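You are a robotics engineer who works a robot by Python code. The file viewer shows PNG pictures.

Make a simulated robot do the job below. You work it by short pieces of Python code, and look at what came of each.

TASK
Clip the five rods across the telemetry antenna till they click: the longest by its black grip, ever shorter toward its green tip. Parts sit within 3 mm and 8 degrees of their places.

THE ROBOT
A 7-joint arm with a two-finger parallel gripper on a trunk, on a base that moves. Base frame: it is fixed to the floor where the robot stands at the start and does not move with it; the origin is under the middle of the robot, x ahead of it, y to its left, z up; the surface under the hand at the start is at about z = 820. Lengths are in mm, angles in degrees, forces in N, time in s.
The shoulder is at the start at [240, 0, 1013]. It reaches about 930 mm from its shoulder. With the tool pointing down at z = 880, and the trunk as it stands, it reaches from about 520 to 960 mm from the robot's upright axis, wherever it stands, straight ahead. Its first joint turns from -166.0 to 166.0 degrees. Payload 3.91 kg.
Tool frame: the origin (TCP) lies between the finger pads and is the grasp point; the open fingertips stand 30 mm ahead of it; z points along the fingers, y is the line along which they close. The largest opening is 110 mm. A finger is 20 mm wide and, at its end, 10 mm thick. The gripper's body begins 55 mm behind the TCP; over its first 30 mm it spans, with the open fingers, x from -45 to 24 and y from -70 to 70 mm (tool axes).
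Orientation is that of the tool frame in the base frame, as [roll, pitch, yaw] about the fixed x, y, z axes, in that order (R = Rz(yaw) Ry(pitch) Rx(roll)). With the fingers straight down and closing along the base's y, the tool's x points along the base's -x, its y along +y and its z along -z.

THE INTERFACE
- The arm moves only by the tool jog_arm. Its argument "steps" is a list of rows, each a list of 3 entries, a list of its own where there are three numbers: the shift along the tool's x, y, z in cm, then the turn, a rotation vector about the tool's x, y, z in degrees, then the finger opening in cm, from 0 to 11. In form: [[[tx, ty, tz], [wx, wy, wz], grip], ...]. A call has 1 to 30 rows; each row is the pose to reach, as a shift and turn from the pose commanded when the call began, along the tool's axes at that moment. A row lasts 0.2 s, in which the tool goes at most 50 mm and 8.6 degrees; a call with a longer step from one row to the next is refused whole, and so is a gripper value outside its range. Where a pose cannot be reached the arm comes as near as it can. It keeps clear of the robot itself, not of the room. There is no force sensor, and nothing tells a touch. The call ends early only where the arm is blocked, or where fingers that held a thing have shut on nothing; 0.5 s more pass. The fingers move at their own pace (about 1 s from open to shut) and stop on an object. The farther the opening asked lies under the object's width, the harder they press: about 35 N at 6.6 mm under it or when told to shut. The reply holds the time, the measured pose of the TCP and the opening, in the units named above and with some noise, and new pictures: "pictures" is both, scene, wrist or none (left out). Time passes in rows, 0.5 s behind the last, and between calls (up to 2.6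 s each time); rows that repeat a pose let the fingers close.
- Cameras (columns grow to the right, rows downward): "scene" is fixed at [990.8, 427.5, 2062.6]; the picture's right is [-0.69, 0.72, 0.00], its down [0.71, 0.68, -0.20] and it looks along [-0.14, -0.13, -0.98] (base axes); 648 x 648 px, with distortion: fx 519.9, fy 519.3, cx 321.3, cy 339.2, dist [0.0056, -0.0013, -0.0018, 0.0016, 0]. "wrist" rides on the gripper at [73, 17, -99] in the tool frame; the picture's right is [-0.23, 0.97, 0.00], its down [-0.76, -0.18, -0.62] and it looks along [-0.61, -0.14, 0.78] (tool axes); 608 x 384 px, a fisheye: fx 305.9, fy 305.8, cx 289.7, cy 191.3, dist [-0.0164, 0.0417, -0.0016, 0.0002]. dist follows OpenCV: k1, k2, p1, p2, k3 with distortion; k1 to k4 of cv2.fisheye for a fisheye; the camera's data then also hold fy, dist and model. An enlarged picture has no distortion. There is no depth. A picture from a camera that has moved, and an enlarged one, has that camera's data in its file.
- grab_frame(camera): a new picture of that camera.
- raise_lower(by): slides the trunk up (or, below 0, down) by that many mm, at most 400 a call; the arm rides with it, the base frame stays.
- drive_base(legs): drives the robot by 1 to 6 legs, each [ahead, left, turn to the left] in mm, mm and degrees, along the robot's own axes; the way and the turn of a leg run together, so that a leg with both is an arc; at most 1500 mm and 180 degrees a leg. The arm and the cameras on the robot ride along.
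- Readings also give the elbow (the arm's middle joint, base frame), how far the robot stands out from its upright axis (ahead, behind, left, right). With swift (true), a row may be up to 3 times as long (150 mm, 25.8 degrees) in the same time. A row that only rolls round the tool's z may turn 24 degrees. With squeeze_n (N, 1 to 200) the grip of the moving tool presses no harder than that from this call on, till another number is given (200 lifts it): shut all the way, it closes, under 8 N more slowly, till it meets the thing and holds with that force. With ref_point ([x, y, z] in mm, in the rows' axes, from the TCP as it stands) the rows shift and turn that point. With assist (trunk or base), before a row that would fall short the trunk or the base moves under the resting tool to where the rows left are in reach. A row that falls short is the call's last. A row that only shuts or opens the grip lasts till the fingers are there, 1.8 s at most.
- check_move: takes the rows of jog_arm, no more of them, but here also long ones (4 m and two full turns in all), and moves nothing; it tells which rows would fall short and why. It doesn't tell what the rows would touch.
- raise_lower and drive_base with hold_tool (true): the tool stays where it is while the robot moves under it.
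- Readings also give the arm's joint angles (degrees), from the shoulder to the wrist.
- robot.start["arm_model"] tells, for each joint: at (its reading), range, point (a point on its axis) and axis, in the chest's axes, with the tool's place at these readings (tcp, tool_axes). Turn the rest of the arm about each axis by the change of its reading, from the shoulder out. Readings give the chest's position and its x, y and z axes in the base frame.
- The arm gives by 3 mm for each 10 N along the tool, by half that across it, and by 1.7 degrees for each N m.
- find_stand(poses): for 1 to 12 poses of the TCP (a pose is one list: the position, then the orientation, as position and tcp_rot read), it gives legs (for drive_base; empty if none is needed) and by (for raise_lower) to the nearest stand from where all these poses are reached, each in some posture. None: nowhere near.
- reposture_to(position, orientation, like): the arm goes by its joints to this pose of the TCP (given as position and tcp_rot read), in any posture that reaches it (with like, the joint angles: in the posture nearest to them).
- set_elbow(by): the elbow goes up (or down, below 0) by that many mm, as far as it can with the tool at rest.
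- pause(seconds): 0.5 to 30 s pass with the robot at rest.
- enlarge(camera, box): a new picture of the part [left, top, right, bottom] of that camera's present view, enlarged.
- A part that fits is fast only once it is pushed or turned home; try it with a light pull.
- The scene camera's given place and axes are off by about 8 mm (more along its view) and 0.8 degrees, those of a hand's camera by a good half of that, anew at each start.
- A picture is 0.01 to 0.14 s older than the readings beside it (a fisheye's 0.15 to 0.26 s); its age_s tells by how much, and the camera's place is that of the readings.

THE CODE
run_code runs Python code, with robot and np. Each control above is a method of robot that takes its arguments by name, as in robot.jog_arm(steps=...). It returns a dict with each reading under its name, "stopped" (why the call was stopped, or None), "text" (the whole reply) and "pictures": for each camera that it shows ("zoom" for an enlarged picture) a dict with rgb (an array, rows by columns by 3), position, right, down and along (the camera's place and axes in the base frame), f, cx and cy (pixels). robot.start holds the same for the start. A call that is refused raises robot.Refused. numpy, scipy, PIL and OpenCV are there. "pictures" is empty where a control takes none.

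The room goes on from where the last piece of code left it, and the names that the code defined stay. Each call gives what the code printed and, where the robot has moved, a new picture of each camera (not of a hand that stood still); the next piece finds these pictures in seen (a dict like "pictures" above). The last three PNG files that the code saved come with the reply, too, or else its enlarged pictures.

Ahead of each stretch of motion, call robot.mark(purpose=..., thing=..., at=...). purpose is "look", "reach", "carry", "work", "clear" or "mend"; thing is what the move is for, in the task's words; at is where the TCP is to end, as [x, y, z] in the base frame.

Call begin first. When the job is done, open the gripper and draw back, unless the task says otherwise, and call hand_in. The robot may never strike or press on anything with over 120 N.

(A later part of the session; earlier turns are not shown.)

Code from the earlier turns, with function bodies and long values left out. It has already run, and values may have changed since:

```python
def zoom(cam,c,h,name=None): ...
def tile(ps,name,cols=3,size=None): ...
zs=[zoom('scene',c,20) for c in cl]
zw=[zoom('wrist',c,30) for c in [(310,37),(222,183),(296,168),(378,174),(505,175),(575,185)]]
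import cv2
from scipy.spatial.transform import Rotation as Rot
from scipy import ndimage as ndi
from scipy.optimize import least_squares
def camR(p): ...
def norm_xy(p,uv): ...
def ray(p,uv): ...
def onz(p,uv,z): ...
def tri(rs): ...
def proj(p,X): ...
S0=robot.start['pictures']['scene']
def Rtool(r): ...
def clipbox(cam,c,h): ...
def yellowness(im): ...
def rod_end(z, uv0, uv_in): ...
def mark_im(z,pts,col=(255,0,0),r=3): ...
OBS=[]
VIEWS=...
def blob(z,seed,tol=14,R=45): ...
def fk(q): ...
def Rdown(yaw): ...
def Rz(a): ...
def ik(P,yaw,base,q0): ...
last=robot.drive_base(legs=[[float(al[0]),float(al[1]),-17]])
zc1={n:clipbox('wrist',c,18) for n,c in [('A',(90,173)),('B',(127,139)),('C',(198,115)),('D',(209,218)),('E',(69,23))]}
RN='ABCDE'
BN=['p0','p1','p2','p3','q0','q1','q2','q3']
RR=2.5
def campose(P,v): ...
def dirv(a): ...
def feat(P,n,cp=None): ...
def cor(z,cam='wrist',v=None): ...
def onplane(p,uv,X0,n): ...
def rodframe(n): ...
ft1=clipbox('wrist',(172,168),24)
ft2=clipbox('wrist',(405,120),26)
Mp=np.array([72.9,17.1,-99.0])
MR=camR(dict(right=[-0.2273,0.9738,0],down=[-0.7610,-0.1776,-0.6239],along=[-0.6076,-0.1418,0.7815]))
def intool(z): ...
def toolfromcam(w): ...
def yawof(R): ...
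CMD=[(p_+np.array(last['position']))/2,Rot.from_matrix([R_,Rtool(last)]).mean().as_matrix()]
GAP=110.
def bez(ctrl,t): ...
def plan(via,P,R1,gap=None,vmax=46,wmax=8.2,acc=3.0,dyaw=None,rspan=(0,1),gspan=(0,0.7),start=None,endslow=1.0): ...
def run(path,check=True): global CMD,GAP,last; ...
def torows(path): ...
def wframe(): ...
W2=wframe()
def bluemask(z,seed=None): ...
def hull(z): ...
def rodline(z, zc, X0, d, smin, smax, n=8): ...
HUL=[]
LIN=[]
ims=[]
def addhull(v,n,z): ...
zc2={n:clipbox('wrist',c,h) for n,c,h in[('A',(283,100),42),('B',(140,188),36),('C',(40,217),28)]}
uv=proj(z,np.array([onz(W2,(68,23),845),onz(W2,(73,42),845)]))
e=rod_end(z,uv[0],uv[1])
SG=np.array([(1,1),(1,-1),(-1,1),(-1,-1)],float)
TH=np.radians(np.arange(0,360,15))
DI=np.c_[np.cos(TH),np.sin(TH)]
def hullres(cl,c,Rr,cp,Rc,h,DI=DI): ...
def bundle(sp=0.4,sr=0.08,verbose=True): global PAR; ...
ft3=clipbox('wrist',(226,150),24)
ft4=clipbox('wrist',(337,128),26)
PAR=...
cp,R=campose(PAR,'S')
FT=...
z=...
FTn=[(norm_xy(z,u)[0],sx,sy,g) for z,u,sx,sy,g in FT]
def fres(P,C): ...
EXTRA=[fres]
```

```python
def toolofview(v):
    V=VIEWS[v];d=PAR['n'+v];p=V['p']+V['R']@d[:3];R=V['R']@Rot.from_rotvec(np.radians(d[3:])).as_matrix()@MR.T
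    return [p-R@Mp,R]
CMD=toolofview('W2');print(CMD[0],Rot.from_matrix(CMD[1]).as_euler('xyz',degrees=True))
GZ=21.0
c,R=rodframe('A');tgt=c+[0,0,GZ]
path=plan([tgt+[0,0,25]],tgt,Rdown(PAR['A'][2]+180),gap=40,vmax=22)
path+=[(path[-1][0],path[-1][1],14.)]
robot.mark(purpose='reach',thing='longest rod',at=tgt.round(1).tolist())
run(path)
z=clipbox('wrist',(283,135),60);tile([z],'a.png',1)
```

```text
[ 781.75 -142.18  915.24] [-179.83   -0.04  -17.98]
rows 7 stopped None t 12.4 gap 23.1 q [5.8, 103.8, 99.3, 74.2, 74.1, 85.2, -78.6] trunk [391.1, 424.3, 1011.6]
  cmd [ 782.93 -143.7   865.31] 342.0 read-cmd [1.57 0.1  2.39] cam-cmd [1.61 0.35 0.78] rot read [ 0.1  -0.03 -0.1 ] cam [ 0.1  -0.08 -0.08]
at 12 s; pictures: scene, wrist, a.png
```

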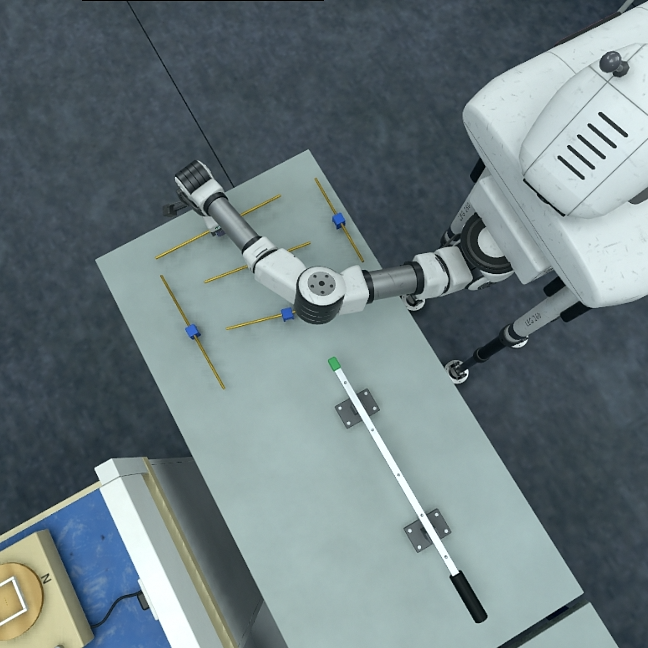

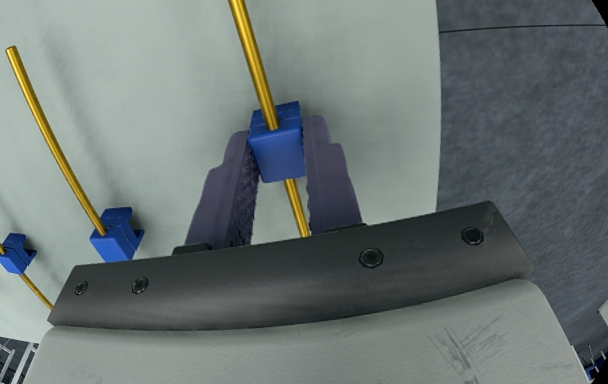

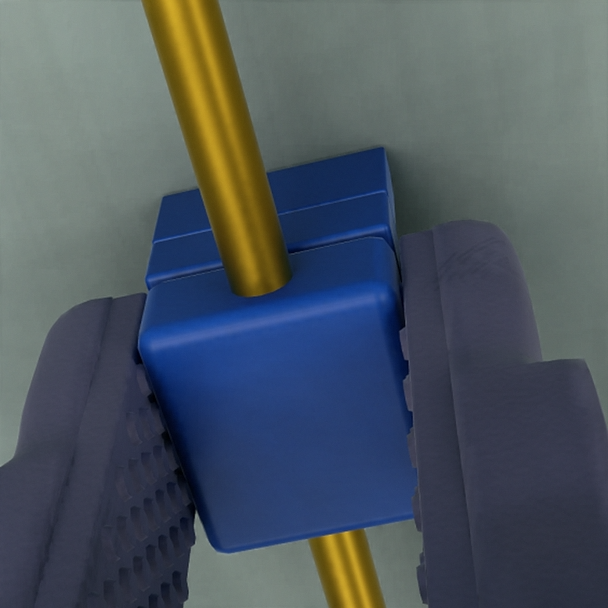

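```python
def inhand(show=True,x0=None):
    z=clipbox('wrist',(283,135),60);zt=intool(z);h=norm_xy(z,hull(z));cp,Rc=zt['position'],camR(zt)
    z2=clipbox('wrist',(275,120),120);zt2=intool(z2)
    c0=np.array([0,0,GZ]) if x0 is None else x0[:3]
    pts=np.vstack([q for q in[rodline(z2,zt2,c0,np.array([1.,0,0]),18,62,6),rodline(z2,zt2,c0,np.array([1.,0,0]),-58,-26,4)] if len(q)]);xy=norm_xy(z2,pts)
    ang=np.degrees(TH);D=DI[(ang>=75)&(ang<=330)]
    Rf=np.diag([1.,-1,-1])
    def f(x):
        R=Rot.from_rotvec(np.radians(x[3:])).as_matrix()@Rf
        N=np.cross(np.c_[xy,np.ones(len(xy))]@Rc.T,R[:,0]);N/=np.linalg.norm(N,axis=1)[:,None]
        return np.r_[hullres(PAR['clip'],x[:3],R,cp,Rc,h,D)/0.15,N@(x[:3]-cp)/0.1,x[1]/0.3,x[3]/0.4,x[4]/0.5,(x[2]-GZ)/3]
    s=least_squares(f,np.r_[c0,0,0,0]);print('in hand',s.x,'+-',np.sqrt(np.diag(np.linalg.inv(s.jac.T@s.jac))),'cost',round(s.cost,1))
    return s.x,z
HAND,zh=inhand()
W3=wframe();VIEWS['W3']=dict(cam='wrist',p=np.array(W3['position']),R=camR(W3))
ims=[addhull('W3','B',clipbox('wrist',(116,233),40))];HUL.pop()
z=clipbox('wrist',(22,47),22);uv=proj(z,np.array([onz(W3,(11,47),845),onz(W3,(15,65),845)]));e=rod_end(z,uv[0],uv[1]);ims.append(mark_im(z,e))
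print(onz(cor(z),e,PAR['zr'][0]),feat(PAR,'B0'),feat(PAR,'B0',cor(z)['position']))
def fitclip(z,n,fixz=False):
    zc=cor(z);h=norm_xy(z,hull(z));c,R=rodframe(n)
    s=least_squares(lambda x:np.r_[hullres(PAR['clip'],c+x,R,zc['position'],camR(zc),h)/0.15,x[2]/(0.01 if fixz else 1.0)],np.zeros(3));print(n,'seen - model',s.x,'cost',round(s.cost,1));return s.x
fitclip(clipbox('wrist',(116,233),40),'B')
tile(ims,'a.png',2,400)
```

```text
in hand [ 2.45  0.76 16.26  0.15 -2.95 -0.52] +- [0.22 0.07 0.31 0.21 0.36 0.07] cost 242.5
[909.98 -64.28 844.31] [908.66 -64.97 844.31] [907.87 -66.66 845.97]
B seen - model [ 1.02  1.81 -0.92] cost 74.1
at 12 s; pictures: a.png
```

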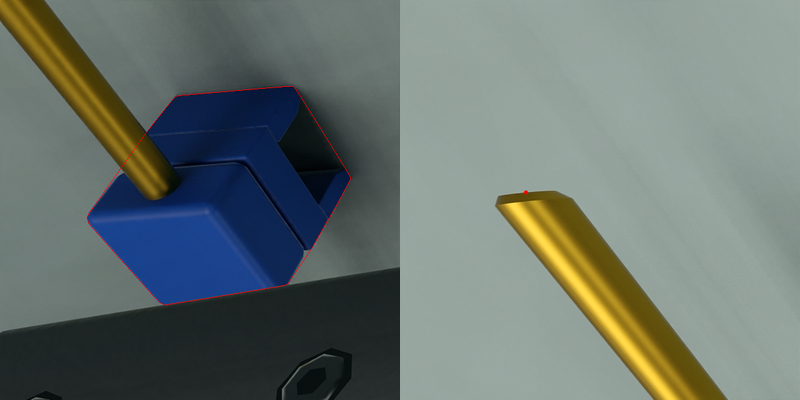

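```python
def drawclip(z,zc,c,R,im=None,col=(255,0,0)):
    im=z['rgb'].copy() if im is None else im;a,b,z0,z1,a2,b2,z2,r=PAR['clip']
    for zz in(z0,-14,z2):
        P=np.array([(a,b,zz),(a,-b,zz),(-a,-b,zz),(-a,b,zz)])@R.T+c
        cv2.polylines(im,[(proj(zc,P)*16).astype(np.int32)],True,col,1,cv2.LINE_AA,4)
    cv2.polylines(im,[(proj(zc,np.array([c+R[:,0]*50,c-R[:,0]*50]))*16).astype(np.int32)],False,col,1,cv2.LINE_AA,4)
    return im
im=drawclip(zh,intool(zh),np.array([0,0,21.]),np.diag([1.,-1,-1]))
im2=zh['rgb'].copy();P=bluemask(zh);im2[P[:,1],P[:,0],1]=200
tile([im,im2],'a.png',2,760)
print(zh['rgb'][450,140],zh['rgb'][450,450],zh['rgb'][450,300],zh['rgb'][500,380],zh['rgb'][180,340])
```

```text
[38 42 61] [40 43 58] [34 54 97] [ 38  57 103] [14 34 73]
at 12 s; pictures: a.png
```

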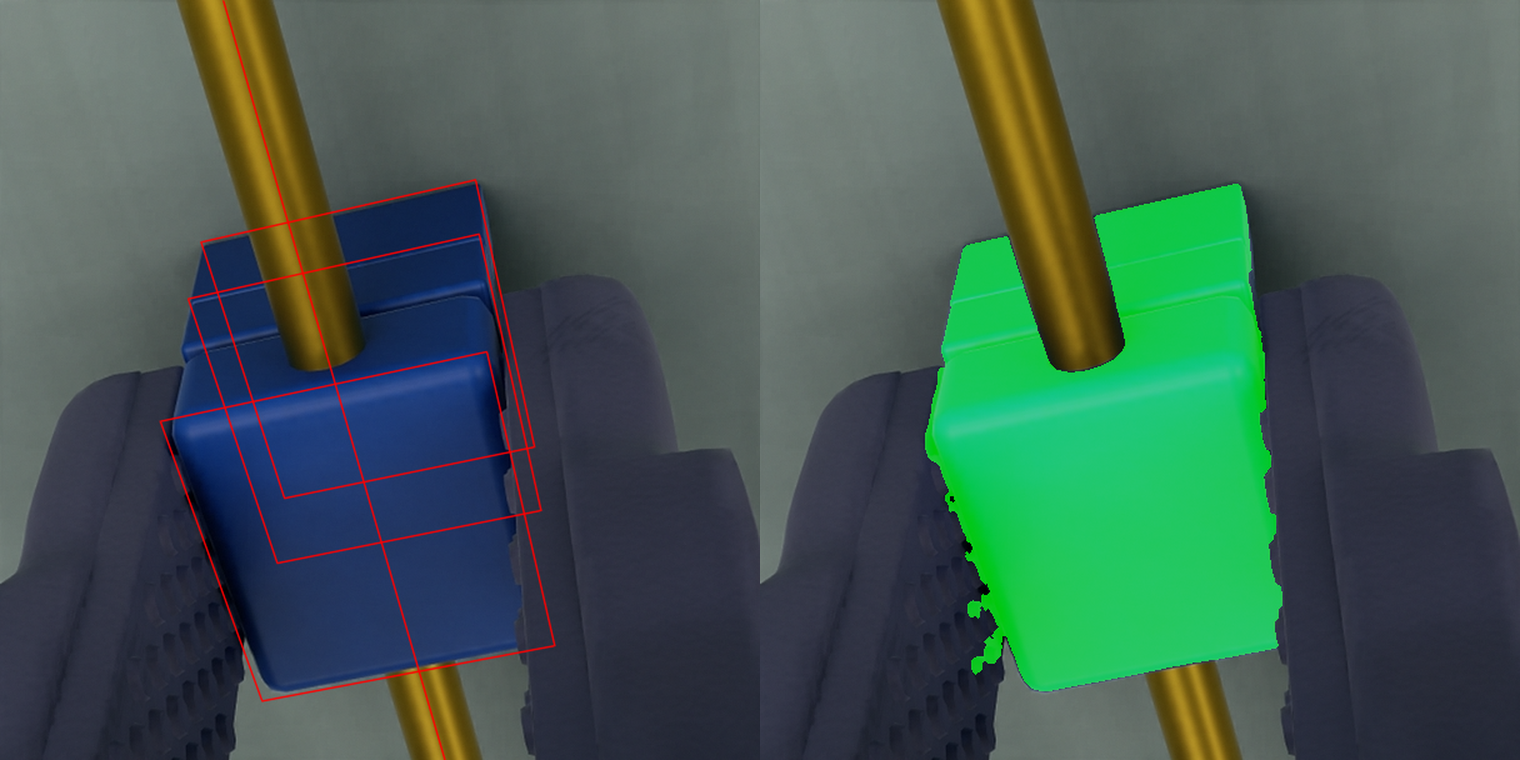

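```python
def bluemask(z,seed=None):
    im=ndi.gaussian_filter(z['rgb'].astype(float),(0.7,0.7,0)); b=(im[...,2]-im[...,0])/(im[...,2]+im[...,0]+20)
    m=(b>0.24)&(im[...,1]>im[...,0]*1.12)&(im[...,2]>im[...,1]*1.25);m=ndi.binary_opening(m)
    core=ndi.binary_opening(m&(im[...,2]-im[...,0]>36)&(im[...,1]>im[...,0]*1.25),iterations=2)
    m&=ndi.binary_dilation(core,iterations=4)
    lab,n=ndi.label(m);H,W=m.shape
    if seed is None: seed=(W/2,H/2)
    best=None
    for k in range(1,n+1):
        P=np.argwhere(lab==k)[:,::-1]
        if len(P)<1500: continue
        d=np.linalg.norm(P-seed,axis=1).min()
        if best is None or d<best[0]: best=(d,P)
    return best[1]
HAND,zh=inhand()
im=drawclip(zh,intool(zh),HAND[:3],Rot.from_rotvec(np.radians(HAND[3:])).as_matrix()@np.diag([1.,-1,-1]))
im2=zh['rgb'].copy();P=bluemask(zh);im2[P[:,1],P[:,0],1]=200
z=clipbox('wrist',(116,233),40)
tile([im,im2,drawclip(z,cor(z),*rodframe('B'))],'a.png',3,540)
print(last['text'])
def fkread(r):
    A=np.array(r['chest axes']).T;p,R,_=fk(r['joint angles']);return np.array(r['chest position'])+A@p
print(fkread(last))
```

```text
in hand [-0.15  0.13 20.91 -0.09 -0.52 -0.22] +- [0.24 0.07 0.33 0.19 0.4  0.08] cost 8.8
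time_s: 12.4
position: [784.5, -143.6, 867.7]
tcp_rot: [-179.9, 0.0, -18.1]
finger_gap: 23.1
joint angles: [5.8, 103.8, 99.3, 74.2, 74.1, 85.2, -78.6]
elbow: [791.5, 216.9, 1092.0]
joints allow a turn about the tool's z of: [250.0, -100.0]
trunk travel left (down, up): [-528.0, 154.0]
robot x, y, heading: [257.9, 473.9, -18.7]
stands out: [793.0, 340.0, 340.0, 471.0]
chest position: [391.1, 424.3, 1011.6]
chest axes: [[0.9479, -0.3185, 0.0], [0.3185, 0.9479, 0.0], [0.0, 0.0, 1.0]]
[ 782.5  -144.6   865.57]
at 12 s; pictures: a.png
```

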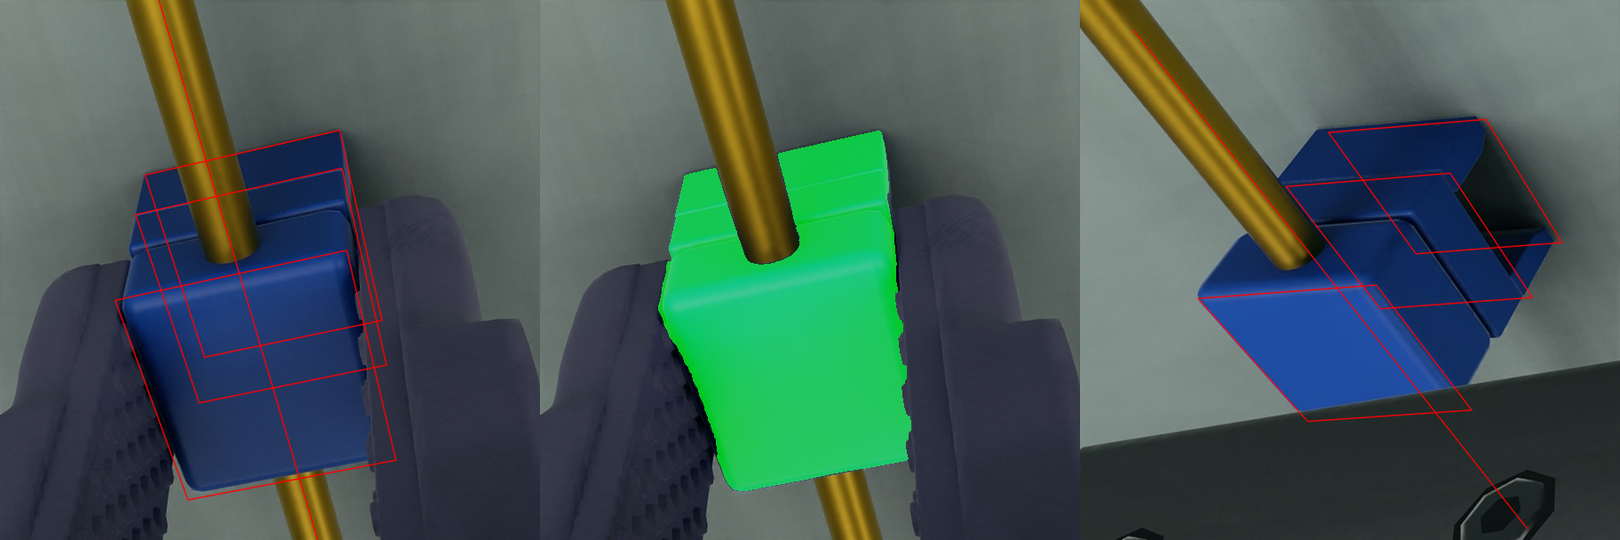

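```python
del VIEWS['W3']
YB=PAR['boom'][3]+270
s=feat(PAR,'s5');tgt=s+[0,0,88]
p0=CMD[0]
path=plan([p0+[0,0,130],p0+[0,0,190],tgt+[-15,-50,60]],tgt,Rdown(YB),vmax=48,acc=3.5,rspan=(0.1,0.9))
print(len(path),np.array([p[0] for p in path]).round(0)[::2].tolist())
ck=robot.check_move(steps=torows(path));print(ck['text'])
if 'every row' in ck['text']:
    robot.mark(purpose='carry',thing='longest rod',at=(s+[0,0,28]).round(1).tolist())
    run(path)
    print(fkread(last)-CMD[0])
    HAND,zh=inhand()
    z=clipbox('wrist',(280,100),60);tile([z],'a.png',1)
```

```text
25 [[783.0, -144.0, 873.0], [784.0, -137.0, 926.0], [799.0, -71.0, 984.0], [818.0, 18.0, 1009.0], [837.0, 109.0, 1021.0], [857.0, 200.0, 1028.0], [877.0, 292.0, 1031.0], [897.0, 384.0, 1031.0], [917.0, 476.0, 1029.0], [937.0, 567.0, 1024.0], [957.0, 659.0, 1015.0], [974.0, 734.0, 1001.0], [980.0, 758.0, 988.0]]
every row is in reach
rows 25 stopped None t 17.9 gap 23.1 q [-89.4, 104.3, 82.2, 66.2, 79.6, 102.9, 19.5] trunk [391.4, 424.9, 1012.1]
  cmd [980.42 758.06 988.44] 342.96 read-cmd [ 0.48  1.44 -0.24] cam-cmd [ 1.69  0.39 -1.52] rot read [-0.32  0.31 -0.15] cam [-0.25  0.08 -0.07]
[ 0.3   1.12 -2.44]
in hand [-0.2   0.03 20.98 -0.06 -0.4  -0.15] +- [0.24 0.07 0.33 0.19 0.4  0.08] cost 7.8
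at 18 s; pictures: scene, wrist, a.png
```

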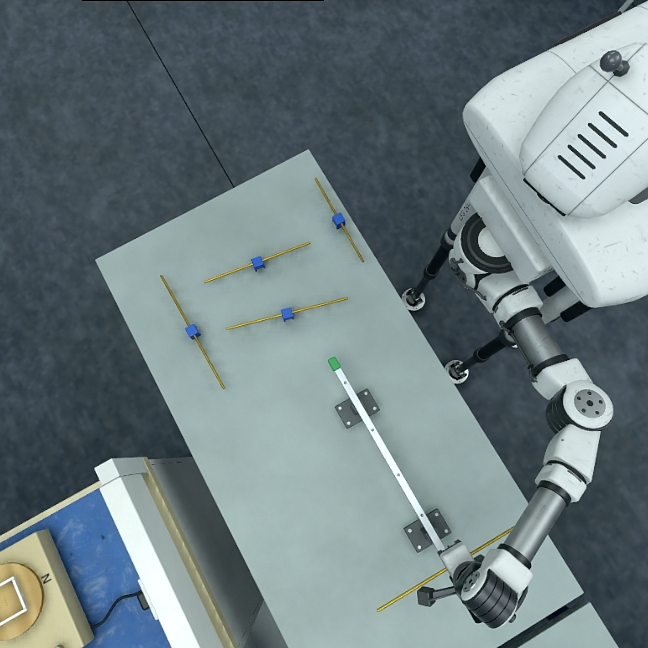

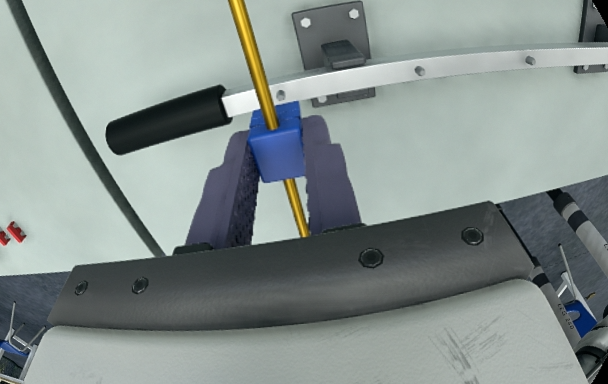

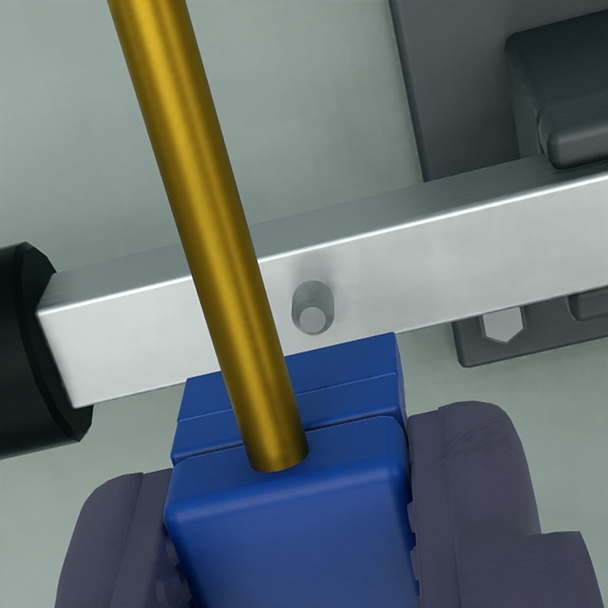

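```python
def cmdview(): return dict(cam='wrist',p=CMD[0]+CMD[1]@Mp,R=CMD[1]@MR)
def ortho(z,zc,X,half=8,res=20,yaw=None):
    # picture resampled on the level plane through X; axes: along the boom (right), across (down)
    n=int(2*half*res);g=(np.arange(n)-n/2)/res;ex=dirv(PAR['boom'][3]+180);ey=dirv(PAR['boom'][3]+90)
    G=X+g[None,:,None]*ex+g[:,None,None]*ey;Xc=(G-zc['position'])@camR(zc)
    u=zc['f']*Xc[...,0]/Xc[...,2]+zc['cx'];v=zc['f']*Xc[...,1]/Xc[...,2]+zc['cy']
    return cv2.remap(z['rgb'],u.astype(np.float32),v.astype(np.float32),cv2.INTER_CUBIC),lambda px:X+ex*(px[0]-n/2)/res+ey*(px[1]-n/2)/res
def circfit(im,r,res=20,maxoff=3.5):
    g=ndi.gaussian_filter(im.astype(float).mean(2),1.5);R=int(r*res*1.4)+4;yy,xx=np.mgrid[-R:R+1,-R:R+1];rr=np.hypot(xx,yy)+1e-6
    gy,gx=np.gradient(g);m=np.hypot(gx,gy);sc=1/(m+1.0);gx*=sc;gy*=sc
    w=np.exp(-0.5*((rr-r*res)/(0.07*r*res))**2);w/=w.sum()
    s=cv2.filter2D(gx,-1,-w*xx/rr)+cv2.filter2D(gy,-1,-w*yy/rr)
    n=g.shape[0];Y,X=np.mgrid[:n,:n];s[np.hypot(X-n/2,Y-n/2)>maxoff*res]=-1
    y,x=np.unravel_index(s.argmax(),s.shape);return np.array([x,y],float),s.max()
def measure(names,V,fn='a.png'):
    w=cor(wframe(),v=V);out={};ims=[]
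    for n in names:
        X=feat(PAR,n);uv=proj(w,X)[0]
        if not(4<uv[0]<604 and 4<uv[1]<380): print(n,'outside');continue
        z=clipbox('wrist',uv,24);zc=cor(z,v=V);im,back=ortho(z,zc,X);r=1.8 if n[0]=='s' else 4.2
        px,q=circfit(im,r);out[n]=norm_xy(z,proj(zc,back(px)))[0]
        im=np.clip((im.astype(float)-im.mean())*1.6+128,0,255).astype(np.uint8)
        for a in np.arange(0,6.28,0.35): cv2.circle(im,(int(px[0]+r*20*np.cos(a)),int(px[1]+r*20*np.sin(a))),1,(255,0,0),-1)
        cv2.putText(im,n,(5,20),0,0.7,(255,255,0),2);ims.append(im);print(n,(back(px)-X)[:2],round(q,2),end='; ')
    print();tile(ims,fn,4);return out
V=cmdview();M=measure(['s5','s4','s3','q0','q1','q2','q3','p1'],V)
```

```text
s5 [0.59 1.07] 0.63; s4 [0.9  0.72] 0.37; s3 [1.5  0.95] 0.24; q0 [-3.16 -1.28] 0.11; q1 [1.26 1.71] 0.26; q2 [1.61 1.49] 0.26; q3 [1.44 1.81] 0.23; p1 [2.6  2.34] 0.1;
at 18 s; pictures: a.png
```

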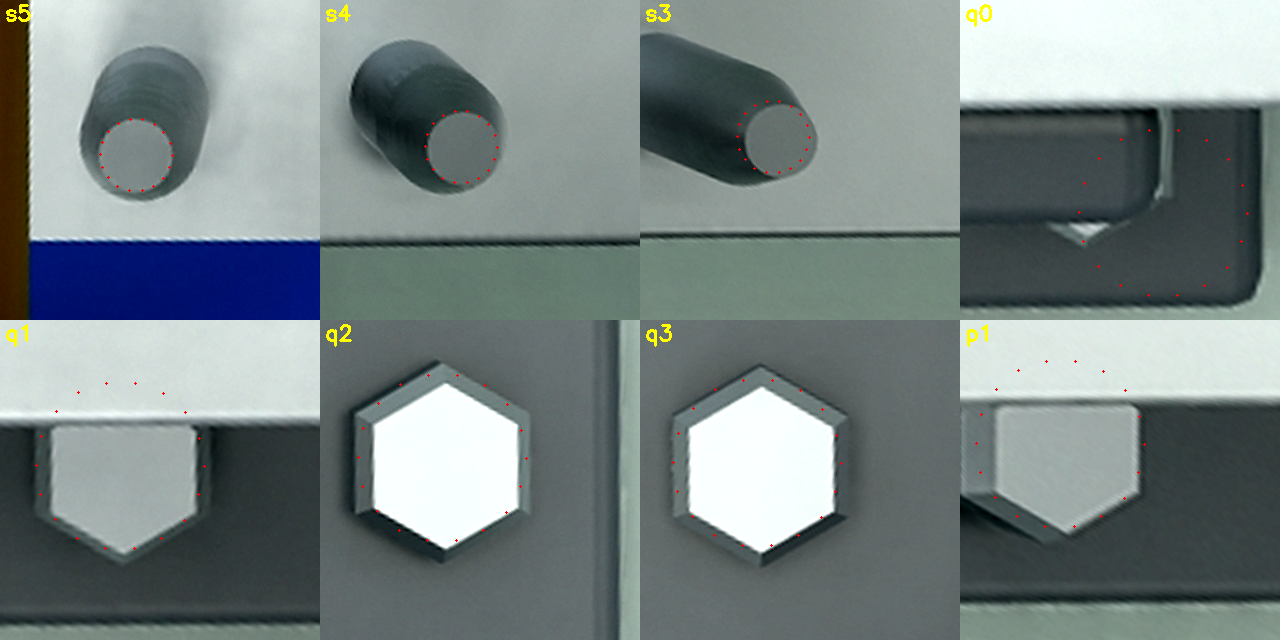

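```python
def fromortho(V,n,px):
    X=feat(PAR,n)+dirv(PAR['boom'][3]+180)*(px[0]-160)/20+dirv(PAR['boom'][3]+90)*(px[1]-160)/20
    cp,R=campose(PAR,V);d=R.T@(X-cp);return d[:2]/d[2]
VIEWS['W4']=V
for n,px in dict(s5=(136,154),s4=(143,147),s3=(141,140),q1=(123,149),q2=(126,146),q3=(121,150),p1=(107,129)).items(): OBS.append(('W4',n,fromortho(V,n,px)))
bundle(sp=1.0,sr=0.12)
T=toolofview('W4');print(T[0]-CMD[0],Rot.from_matrix(T[1]).as_euler('xyz',degrees=True))
print('stud in tool',T[1].T@(feat(PAR,'s5')-T[0]))
# boom top height from its edges: the stud is on the centre line
z=clipbox('wrist',(420,70),30);zc=cor(z,v='W4')
im,back=ortho(z,zc,feat(PAR,'s4')+[0,0,-7],half=16,res=20)
z2=clipbox('wrist',(345,70),50);im2,_=ortho(z2,cor(z2,v='W4'),feat(PAR,'s4')+[0,0,-7]+dirv(73)*47,half=32,res=10)
tile([im,im2],'a.png',2)
```

```text
dw [3.75 2.13 1.98 0.03 0.16 0.13] +- [0.22 0.23 0.63 0.07 0.07 0.06]
ds [ 8.01 -2.86  8.59  0.47 -0.99  0.37] +- [1.43 1.47 1.49 0.06 0.06 0.07]
zr [844.24] +- [0.85]
zb [830.13] +- [0.87]
boom [857.55 356.57 900.68  72.94] +- [0.57 0.57 0.83 0.07]
sd [119.85 230.09 325.13 420.32] +- [0.26 0.37 0.48 0.63]
A [ 783.01 -143.77  161.98  349.85] +- [0.71 0.72 0.08 0.5 ]
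B [783.08  -6.21 154.93 277.67] +- [0.61 0.6  0.08 0.4 ]
C [826.01 137.64 147.99 301.68] +- [0.56 0.54 0.08 0.44]
D [1013.83    1.31   74.28  325.16] +- [0.68 0.67 0.08 0.5 ]
E [564.07  62.09  71.3  253.45] +- [0.64 0.62 0.08 0.41]
clip [ 12.78  11.78 -24.97  -5.53  12.86  11.89   5.89   1.98] +- [0.07 0.07 0.16 0.97 0.12 0.11 0.21 0.3 ]
nW0 [-0.13  0.64 -0.82  0.04 -0.03 -0.02] +- [0.65 0.7  0.65 0.08 0.06 0.06]
nW1 [ 0.35 -0.04  0.47 -0.01  0.04  0.03] +- [0.59 0.61 0.57 0.07 0.06 0.06]
nW2 [-0.06 -0.11 -0.03 -0.07 -0.1  -0.13] +- [0.73 0.75 0.65 0.09 0.08 0.07]
fing [9.68 0.72] +- [0.09 0.2 ]
nW4 [ 0.24 -0.09  0.53  0.04  0.1   0.18] +- [0.87 0.75 0.73 0.1  0.08 0.07]
rms 0.197 cost 51.9 [('W1', 's5', 0.63), ('W1', 'q1', 0.6), ('W0', 's4', 0.48), ('W0', 'q1', 0.4), ('W0', 's2', 0.39)]
hull [0.1  0.08 0.08 0.09 0.09 0.11 0.09 0.08 0.24 0.06 0.07 0.1  0.11 0.09 0.07 0.06 0.08] line [0.02 0.04]
[-0.39 -0.3  -0.53] [179.81   0.   -17.13]
stud in tool [ 0.64 -1.15 87.23]
at 18 s; pictures: a.png
```

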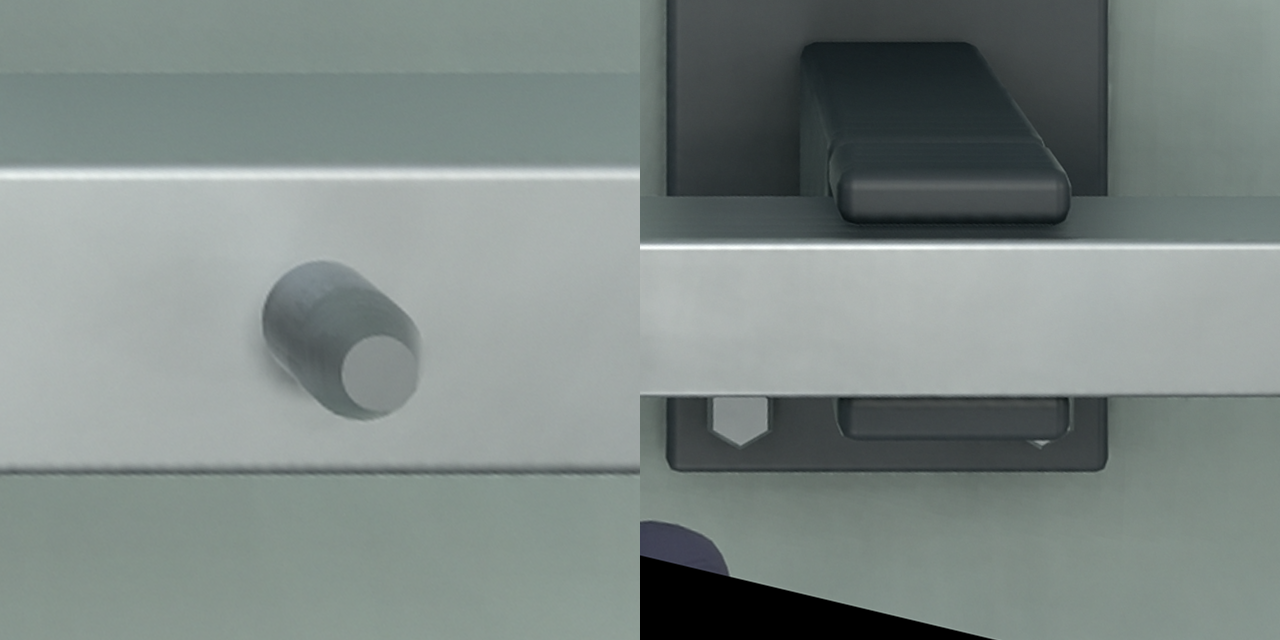

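```python
CMD=toolofview('W4');YB=PAR['boom'][3]+270
def seatpose(sn,H):
    R=Rdown(YB+H[5]);Rh=Rot.from_rotvec(np.radians(H[3:])).as_matrix()
    ch=H[:3]+Rh@[0,0,14.0]
    return feat(PAR,sn)+[0,0,-7]-R@ch,R
seat,Rs=seatpose('s5',HAND);print(seat)
def down(seat,Rs,hs,g=None): return [(seat+[0,0,h],Rs,GAP if g is None else g) for h in hs]
path=down(seat,Rs,[54,42,29,19,13,9,6,3,0,-2])
robot.mark(purpose='carry',thing='longest rod',at=seat.round(1).tolist())
run(path);print(fkread(last)-CMD[0])
HAND2,zh=inhand()
z=clipbox('wrist',(283,120),70);tile([z],'a.png',1)
```

```text
[981.19 758.35 928.65]
rows 10 stopped None t 20.0 gap 23.1 q [-91.1, 100.0, 84.7, 71.0, 82.2, 98.0, 17.6] trunk [391.3, 424.6, 1012.2]
  cmd [981.19 758.35 926.65] 342.78 read-cmd [ 2.21 -0.85  4.05] cam-cmd [ 1.65 -0.58  2.7 ] rot read [-0.03 -0.1   0.02] cam [ 0.03 -0.23 -0.01]
[ 0.85 -0.51  2.57]
in hand [-0.22  0.03 20.96 -0.08 -0.38 -0.12] +- [0.24 0.07 0.33 0.19 0.4  0.08] cost 7.5
at 20 s; pictures: scene, wrist, a.png
```

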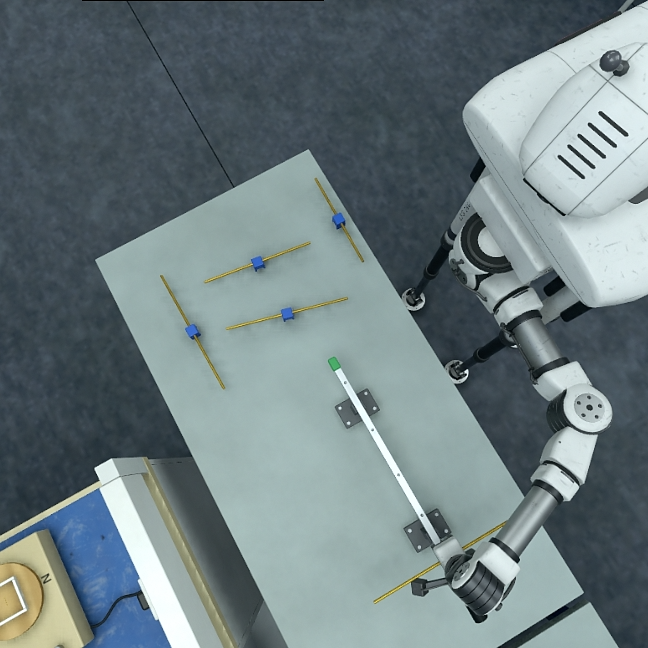

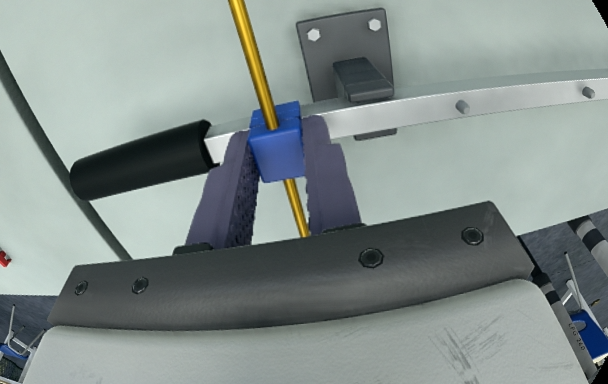

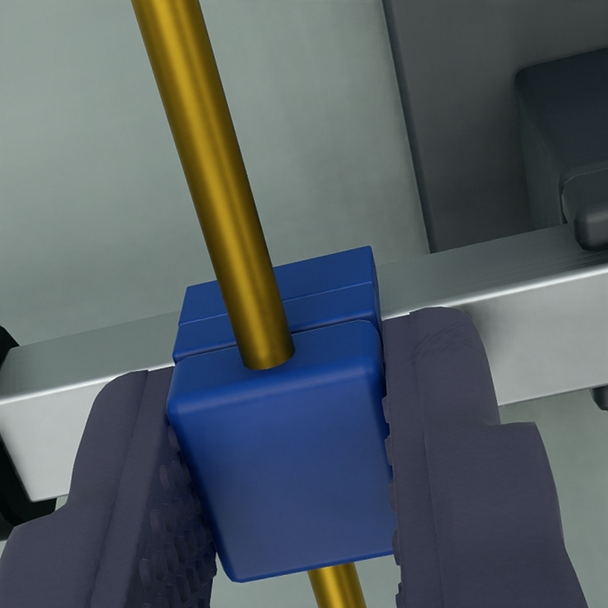

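```python
def shapefit(im,kind,res=20,maxoff=5.5):
    g=ndi.gaussian_filter(im.astype(float).mean(2),1.5);gy,gx=np.gradient(g);m=np.hypot(gx,gy);sc=1/(m+0.8);gx=gx*sc;gy=gy*sc
    r=1.82*res if kind=='s' else 3.63*res;R=int(r*1.4)+4;yy,xx=np.mgrid[-R:R+1,-R:R+1].astype(float)
    if kind=='s': rr=np.hypot(xx,yy)+1e-6;nx,ny=xx/rr,yy/rr
    else:
        a=np.round(np.arctan2(yy,xx)/(np.pi/3))*np.pi/3;nx,ny=np.cos(a),np.sin(a);rr=xx*nx+yy*ny
    w=np.exp(-0.5*((rr-r)/1.5)**2);w/=w.sum();inner=(rr<r-6)*1.0;inner/=inner.sum()
    s=cv2.filter2D(gx*gx,-1,w*nx*nx)+cv2.filter2D(gy*gy,-1,w*ny*ny)+2*cv2.filter2D(gx*gy,-1,w*nx*ny)-2*cv2.filter2D(gx*gx+gy*gy,-1,inner)
    n=g.shape[0];Y,X=np.mgrid[:n,:n];s[np.hypot(X-n/2,Y-n/2)>maxoff*res]=-1
    y,x=np.unravel_index(s.argmax(),s.shape);return np.array([x,y],float),s.max()
def measure(names,V,fn='a.png',qmin=0.25):
    w=cor(wframe(),v=V);out={};ims=[]
    for n in names:
        X=feat(PAR,n);uv=proj(w,X)[0]
        if not(6<uv[0]<602 and 6<uv[1]<378): continue
        z=clipbox('wrist',uv,30);zc=cor(z,v=V);im,back=ortho(z,zc,X,half=10);r=1.82 if n[0]=='s' else 3.63
        px,q=shapefit(im,n[0],maxoff=7.5 if n[0]=='s' else 5.5)
        if q>qmin: out[n]=norm_xy(z,proj(zc,back(px)))[0]
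        im=np.clip((im.astype(float)-im.mean())*1.4+128,0,255).astype(np.uint8)
        for a in np.arange(0,6.28,0.35): cv2.circle(im,(int(px[0]+r*20*np.cos(a)),int(px[1]+r*20*np.sin(a))),2,(255,0,0) if q>qmin else (0,0,255),-1)
        cv2.putText(im,'%s %.2f'%(n,q),(5,30),0,1.0,(255,255,0),2);ims.append(im)
    tile(ims,fn,len(ims),200);return out
def locate(names,guess=(0,0,0),fn='a.png'):
    V=cmdview();V['p']=V['p']+guess;M=measure(names,V,fn)
    def f(x):
        R=Rot.from_rotvec(np.radians(x[3:])).as_matrix()@CMD[1];cp,Rc=campose(PAR,dict(cam='wrist',p=CMD[0]+x[:3]+R@Mp,R=R@MR));r=[]
        for n,xy in M.items():
            X=Rc.T@(feat(PAR,n)-cp);d=np.r_[xy,1];d/=np.linalg.norm(d);r.append((X-d*(X@d))/0.15)
        return np.concatenate(r+[x[3:]/0.15,(x[:3]-guess)/5])
    s=least_squares(f,np.zeros(6),loss='soft_l1');print('seen',list(M),'true-cmd',s.x,'cost',round(s.cost,1))
    return [CMD[0]+s.x[:3],Rot.from_rotvec(np.radians(s.x[3:])).as_matrix()@CMD[1]]
def offset(T,H,sn):
    ch=T[0]+T[1]@(H[:3]+Rot.from_rotvec(np.radians(H[3:])).as_matrix()@[0,0,14.0]);d=Rz(YB).T@(ch-feat(PAR,sn)+[0,0,7]);print('clip off its seat (across, along, up)',d);return d
T=locate(['s4','s3','q2','q3'],(0,0,3));offset(T,HAND2,'s5')
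```

```text
seen ['s4', 's3', 'q2', 'q3'] true-cmd [ 0.49 -0.12  3.19  0.09 -0.13 -0.01] cost 1.1
clip off its seat (across, along, up) [0.55 0.1  1.21]
at 20 s; pictures: a.png
```

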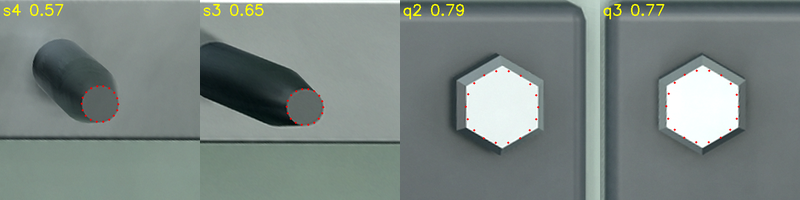

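```python
robot.mark(purpose='work',thing='longest rod: press its clip home',at=seat.round(1).tolist())
run(down(seat,Rs,[-4.5,-7,-9]))
HAND2,zh=inhand()
T=locate(['s4','s3','q2','q3'],(0,0,9));offset(T,HAND2,'s5')
```

```text
rows 3 stopped None t 20.8 gap 23.1 q [-91.2, 99.9, 84.7, 71.2, 82.3, 97.7, 17.6] trunk [390.6, 425.1, 1013.2]
  cmd [981.19 758.35 919.65] 342.78 read-cmd [ 2.01 -0.85 10.95] cam-cmd [1.18 0.33 9.7 ] rot read [ 0.04 -0.54  0.02] cam [ 0.02 -0.59 -0.02]
in hand [-0.28 -0.01 21.04 -0.18 -0.5  -0.1 ] +- [0.24 0.07 0.33 0.19 0.4  0.08] cost 10.2
seen ['s4', 's3', 'q2', 'q3'] true-cmd [ 0.69 -0.4   9.62  0.09 -0.19 -0.03] cost 1.7
clip off its seat (across, along, up) [ 0.77 -0.09  0.56]
at 21 s; pictures: scene, wrist, a.png
```

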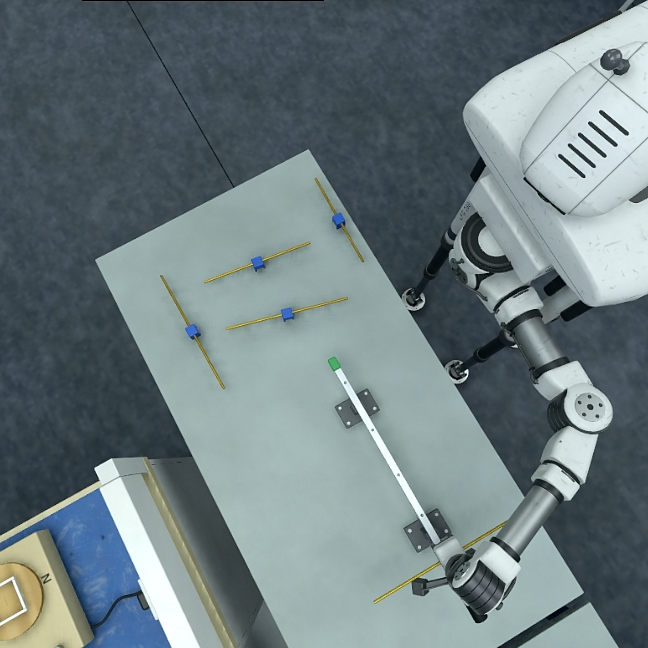

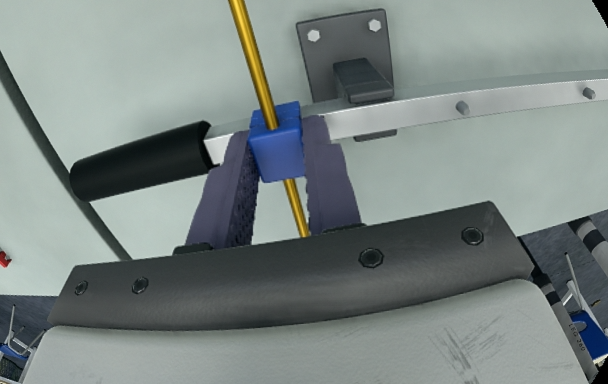

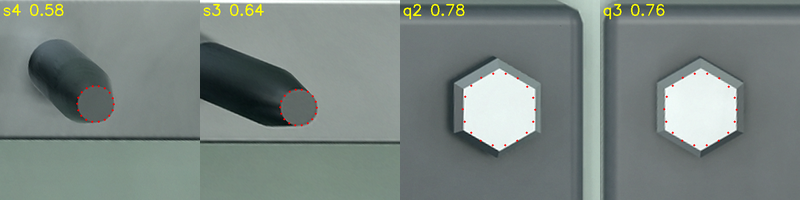

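```python
robot.mark(purpose='work',thing='longest rod: light pull to check the clip',at=(seat+[0,0,3.2]).round(1).tolist())
run(down(seat,Rs,[-4,1,3.2]))
HAND2,zh=inhand()
T=locate(['s4','s3','q2','q3'],(0,0,-1));offset(T,HAND2,'s5')
```

```text
rows 3 stopped None t 21.6 gap 23.1 q [-91.4, 100.0, 84.6, 71.4, 82.1, 97.7, 17.6] trunk [392.2, 425.4, 1013.2]
  cmd [981.19 758.35 931.85] 342.78 read-cmd [ 2.11 -0.85 -1.25] cam-cmd [ 1.19  0.34 -2.48] rot read [ 0.04 -0.54  0.02] cam [-0.03 -0.54 -0.03]
in hand [-0.22  0.01 20.94 -0.24 -0.65 -0.1 ] +- [0.24 0.07 0.33 0.19 0.39 0.08] cost 11.4
seen ['s4', 's3', 'q2', 'q3'] true-cmd [ 0.73 -0.35 -2.57  0.07 -0.28 -0.05] cost 2.5
clip off its seat (across, along, up) [ 0.87 -0.06  0.67]
at 22 s; pictures: scene, wrist, a.png
```

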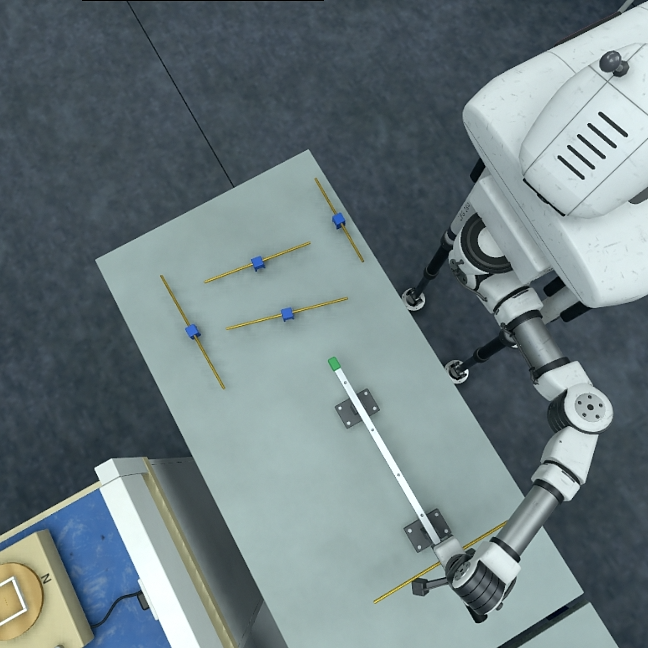

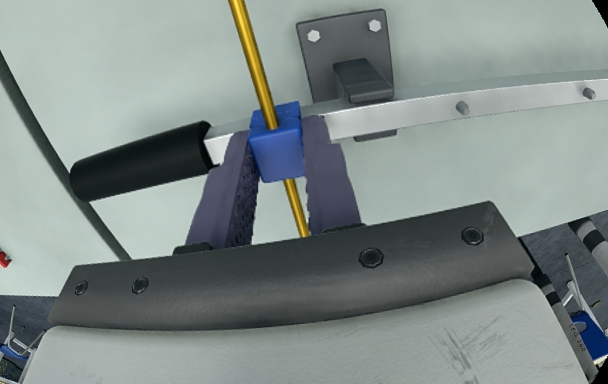

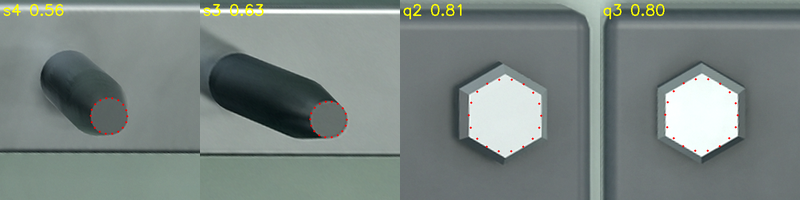

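```python
def release(thing,seat,Rs):
    robot.mark(purpose='clear',thing=thing,at=(seat+[0,0,36]).round(1).tolist())
    run(down(seat,Rs,[0.7])+down(seat,Rs,[0.7,7,22,32,36],g=44.))
def reachplan(n,yaw):
    c,R=rodframe(n);tgt=c+[0,0,GZ];p0=CMD[0]
    path=plan([p0+[0,0,25],np.r_[tgt[:2],1000],tgt+[0,0,100],tgt+[0,0,50]],tgt,Rdown(yaw),gap=44.,vmax=48,acc=3.0,rspan=(0.06,0.8),endslow=2.2)
    path+=[(path[-1][0],path[-1][1],14.)]
    print(len(path),np.array([p[0]-tgt for p in path]).round(0)[-8:].tolist())
    return path,tgt
def fetch(n,yaw,thing):
    path,tgt=reachplan(n,yaw);ck=robot.check_move(steps=torows(path));print(ck['text']);assert 'every row' in ck['text']
    robot.mark(purpose='reach',thing=thing,at=tgt.round(1).tolist());run(path)
release('longest rod',seat,Rs)
fetch('D',PAR['D'][2]+180,'second longest rod')
HAND,zh=inhand()
tile([zh,zoom('scene',(446,557),30)],'a.png',2)
```

```text
rows 6 stopped None t 23.6 gap 44.3 q [-90.0, 102.7, 83.4, 68.2, 80.5, 100.9, 18.8] trunk [392.0, 425.5, 1013.6]
  cmd [981.19 758.35 964.65] 342.78 read-cmd [ 1.21  0.85 -0.05] cam-cmd [ 0.65 -0.4  -0.09] rot read [0.03 0.1  0.02] cam [0.04 0.21 0.04]
23 [[-3.0, 72.0, 91.0], [-2.0, 35.0, 77.0], [-0.0, 10.0, 57.0], [-0.0, 1.0, 34.0], [-0.0, 0.0, 15.0], [-0.0, 0.0, 4.0], [0.0, 0.0, 0.0], [0.0, 0.0, 0.0]]
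every row is in reach
rows 23 stopped None t 29.2 gap 14.1 q [-11.5, 96.5, 91.8, 58.6, 83.4, 91.9, 39.8] trunk [392.0, 425.5, 1013.6]
  cmd [1013.83    1.31  865.24] 254.28 read-cmd [ 4.17 -0.11 -1.94] cam-cmd [ 4.02  0.49 -2.79] rot read [0.03 0.1  0.22] cam [-0.04  0.    0.22]
Traceback (most recent call last):
  File "code29", line 16, in <module>
    HAND,zh=inhand()
            ~~~~~~^^
  File "code19", line 3, in inhand
    z=clipbox('wrist',(283,135),60);zt=intool(z);h=norm_xy(z,hull(z));cp,Rc=zt['position'],camR(zt)
                                                             ~~~~^^^
  File "code15", line 19, in hull
    return cv2.convexHull(bluemask(z).astype(np.float32)).reshape(-1,2)
                          ~~~~~~~~^^^
  File "code21", line 15, in bluemask
    return best[1]
           ~~~~^^^
TypeError: 'NoneType' object is not subscriptable
at 29 s; pictures: scene, wrist, 153_zoom.png
```

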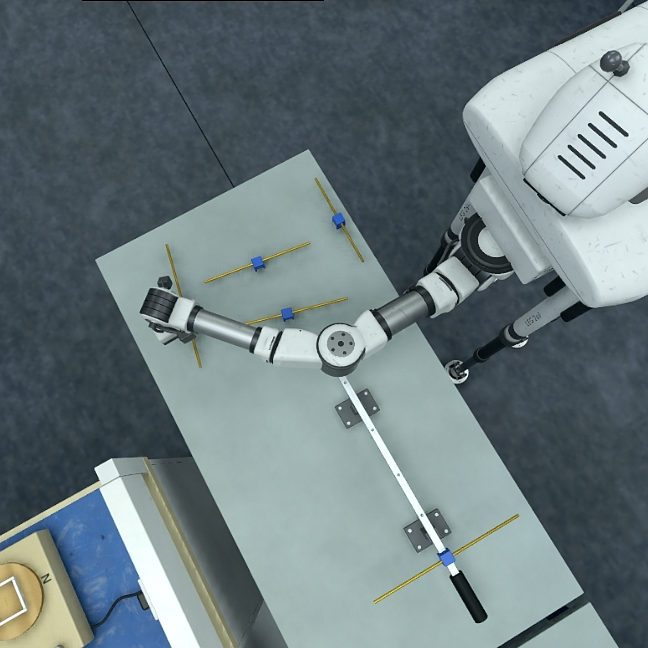

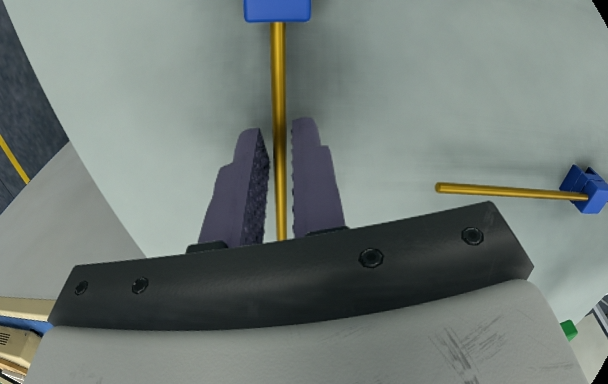

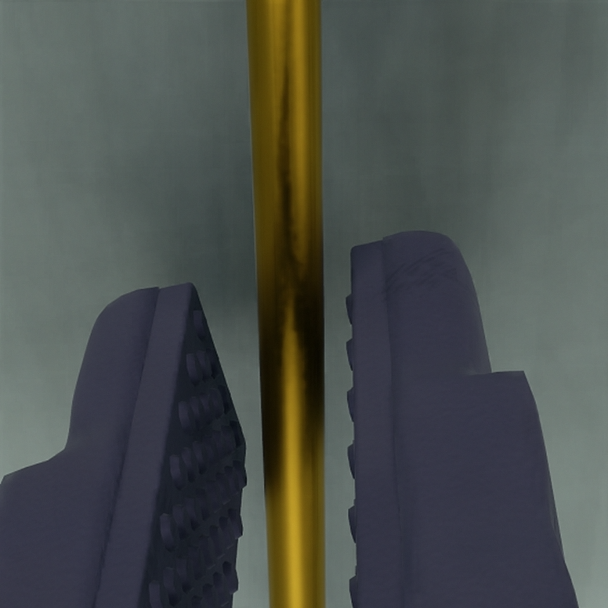

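```python
print(last['text']);print(fkread(last)-CMD[0])
W=wframe();print('cam-cmd now',toolfromcam(W)[0]-CMD[0])
Sc=cor(S0,v='S')
def scene_end(u,u2):
    z=clipbox('scene',u,16);zc=cor(z,v='S');uv=proj(zc,np.array([onz(Sc,u,844),onz(Sc,u2,844)]));e=rod_end(z,uv[0],uv[1])
    return (onz(zc,e,PAR['zr'][0]),mark_im(z,e)) if e is not None else (np.full(3,np.nan),z['rgb'])
d0,i0=scene_end((167,244),(171,262));d1,i1=scene_end((201,367),(196,350))
print(d0,d1,(d0+d1)/2,np.linalg.norm(d1-d0),np.degrees(np.arctan2(*(d1-d0)[1::-1])))
def checkrod(n):
    for i in(0,1):
        X=feat(PAR,n+str(i));Y=feat(PAR,n+str(1-i));uv=proj(Sc,np.array([X,X+(Y-X)*0.15]));print(n,i,(scene_end(uv[0],uv[1])[0]-X)[:2],end='; ')
    print()
for n in 'BCE': checkrod(n)
za=clipbox('wrist',(277,45),45);zb_=clipbox('wrist',(520,190),88);V=cmdview()
tile([za,drawclip(zb_,cor(zb_,v=V),*rodframe('C')),zoom('scene',(185,305),70),zoom('scene',(446,557),30)],'a.png',2)
z=clipbox('wrist',(436,187),20);uv=proj(z,np.array([onz(W,(436,187),845),onz(W,(455,188),845)]));e=rod_end(z,uv[0],uv[1]);zc=cor(z,v=V);X=feat(PAR,'C0',zc['position']);print('true-cmd by C0',X-onz(zc,e,X[2]))
```

```text
time_s: 29.2
position: [1018.0, 1.2, 863.3]
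tcp_rot: [179.9, 0.0, -105.5]
finger_gap: 14.1
joint angles: [-11.5, 96.5, 91.8, 58.6, 83.4, 91.9, 39.8]
elbow: [839.0, 315.0, 1050.5]
joints allow a turn about the tool's z of: [130.0, -210.0]
trunk travel left (down, up): [-528.0, 154.0]
robot x, y, heading: [257.9, 473.9, -18.7]
stands out: [925.0, 340.0, 340.0, 340.0]
chest position: [392.0, 425.5, 1013.6]
chest axes: [[0.9479, -0.3185, 0.0], [0.3185, 0.9479, 0.0], [0.0, 0.0, 1.0]]
[ 3.3  -0.13 -1.32]
cam-cmd now [ 4.02  0.49 -2.79]
[ 904.6  -205.99  844.24] [1060.95   81.12  844.24] [982.78 -62.44 844.24] 326.9221653844984 61.428037681266055
B 0 [ 0.35 -0.16]; B 1 [-0.31  0.18]; 
C 0 [nan nan]; C 1 [-0.39  0.24]; 
E 0 [-0.28 -1.13]; E 1 [0.18 0.53]; 
true-cmd by C0 [ 3.28 -2.7   0.  ]
at 29 s; pictures: a.png
```

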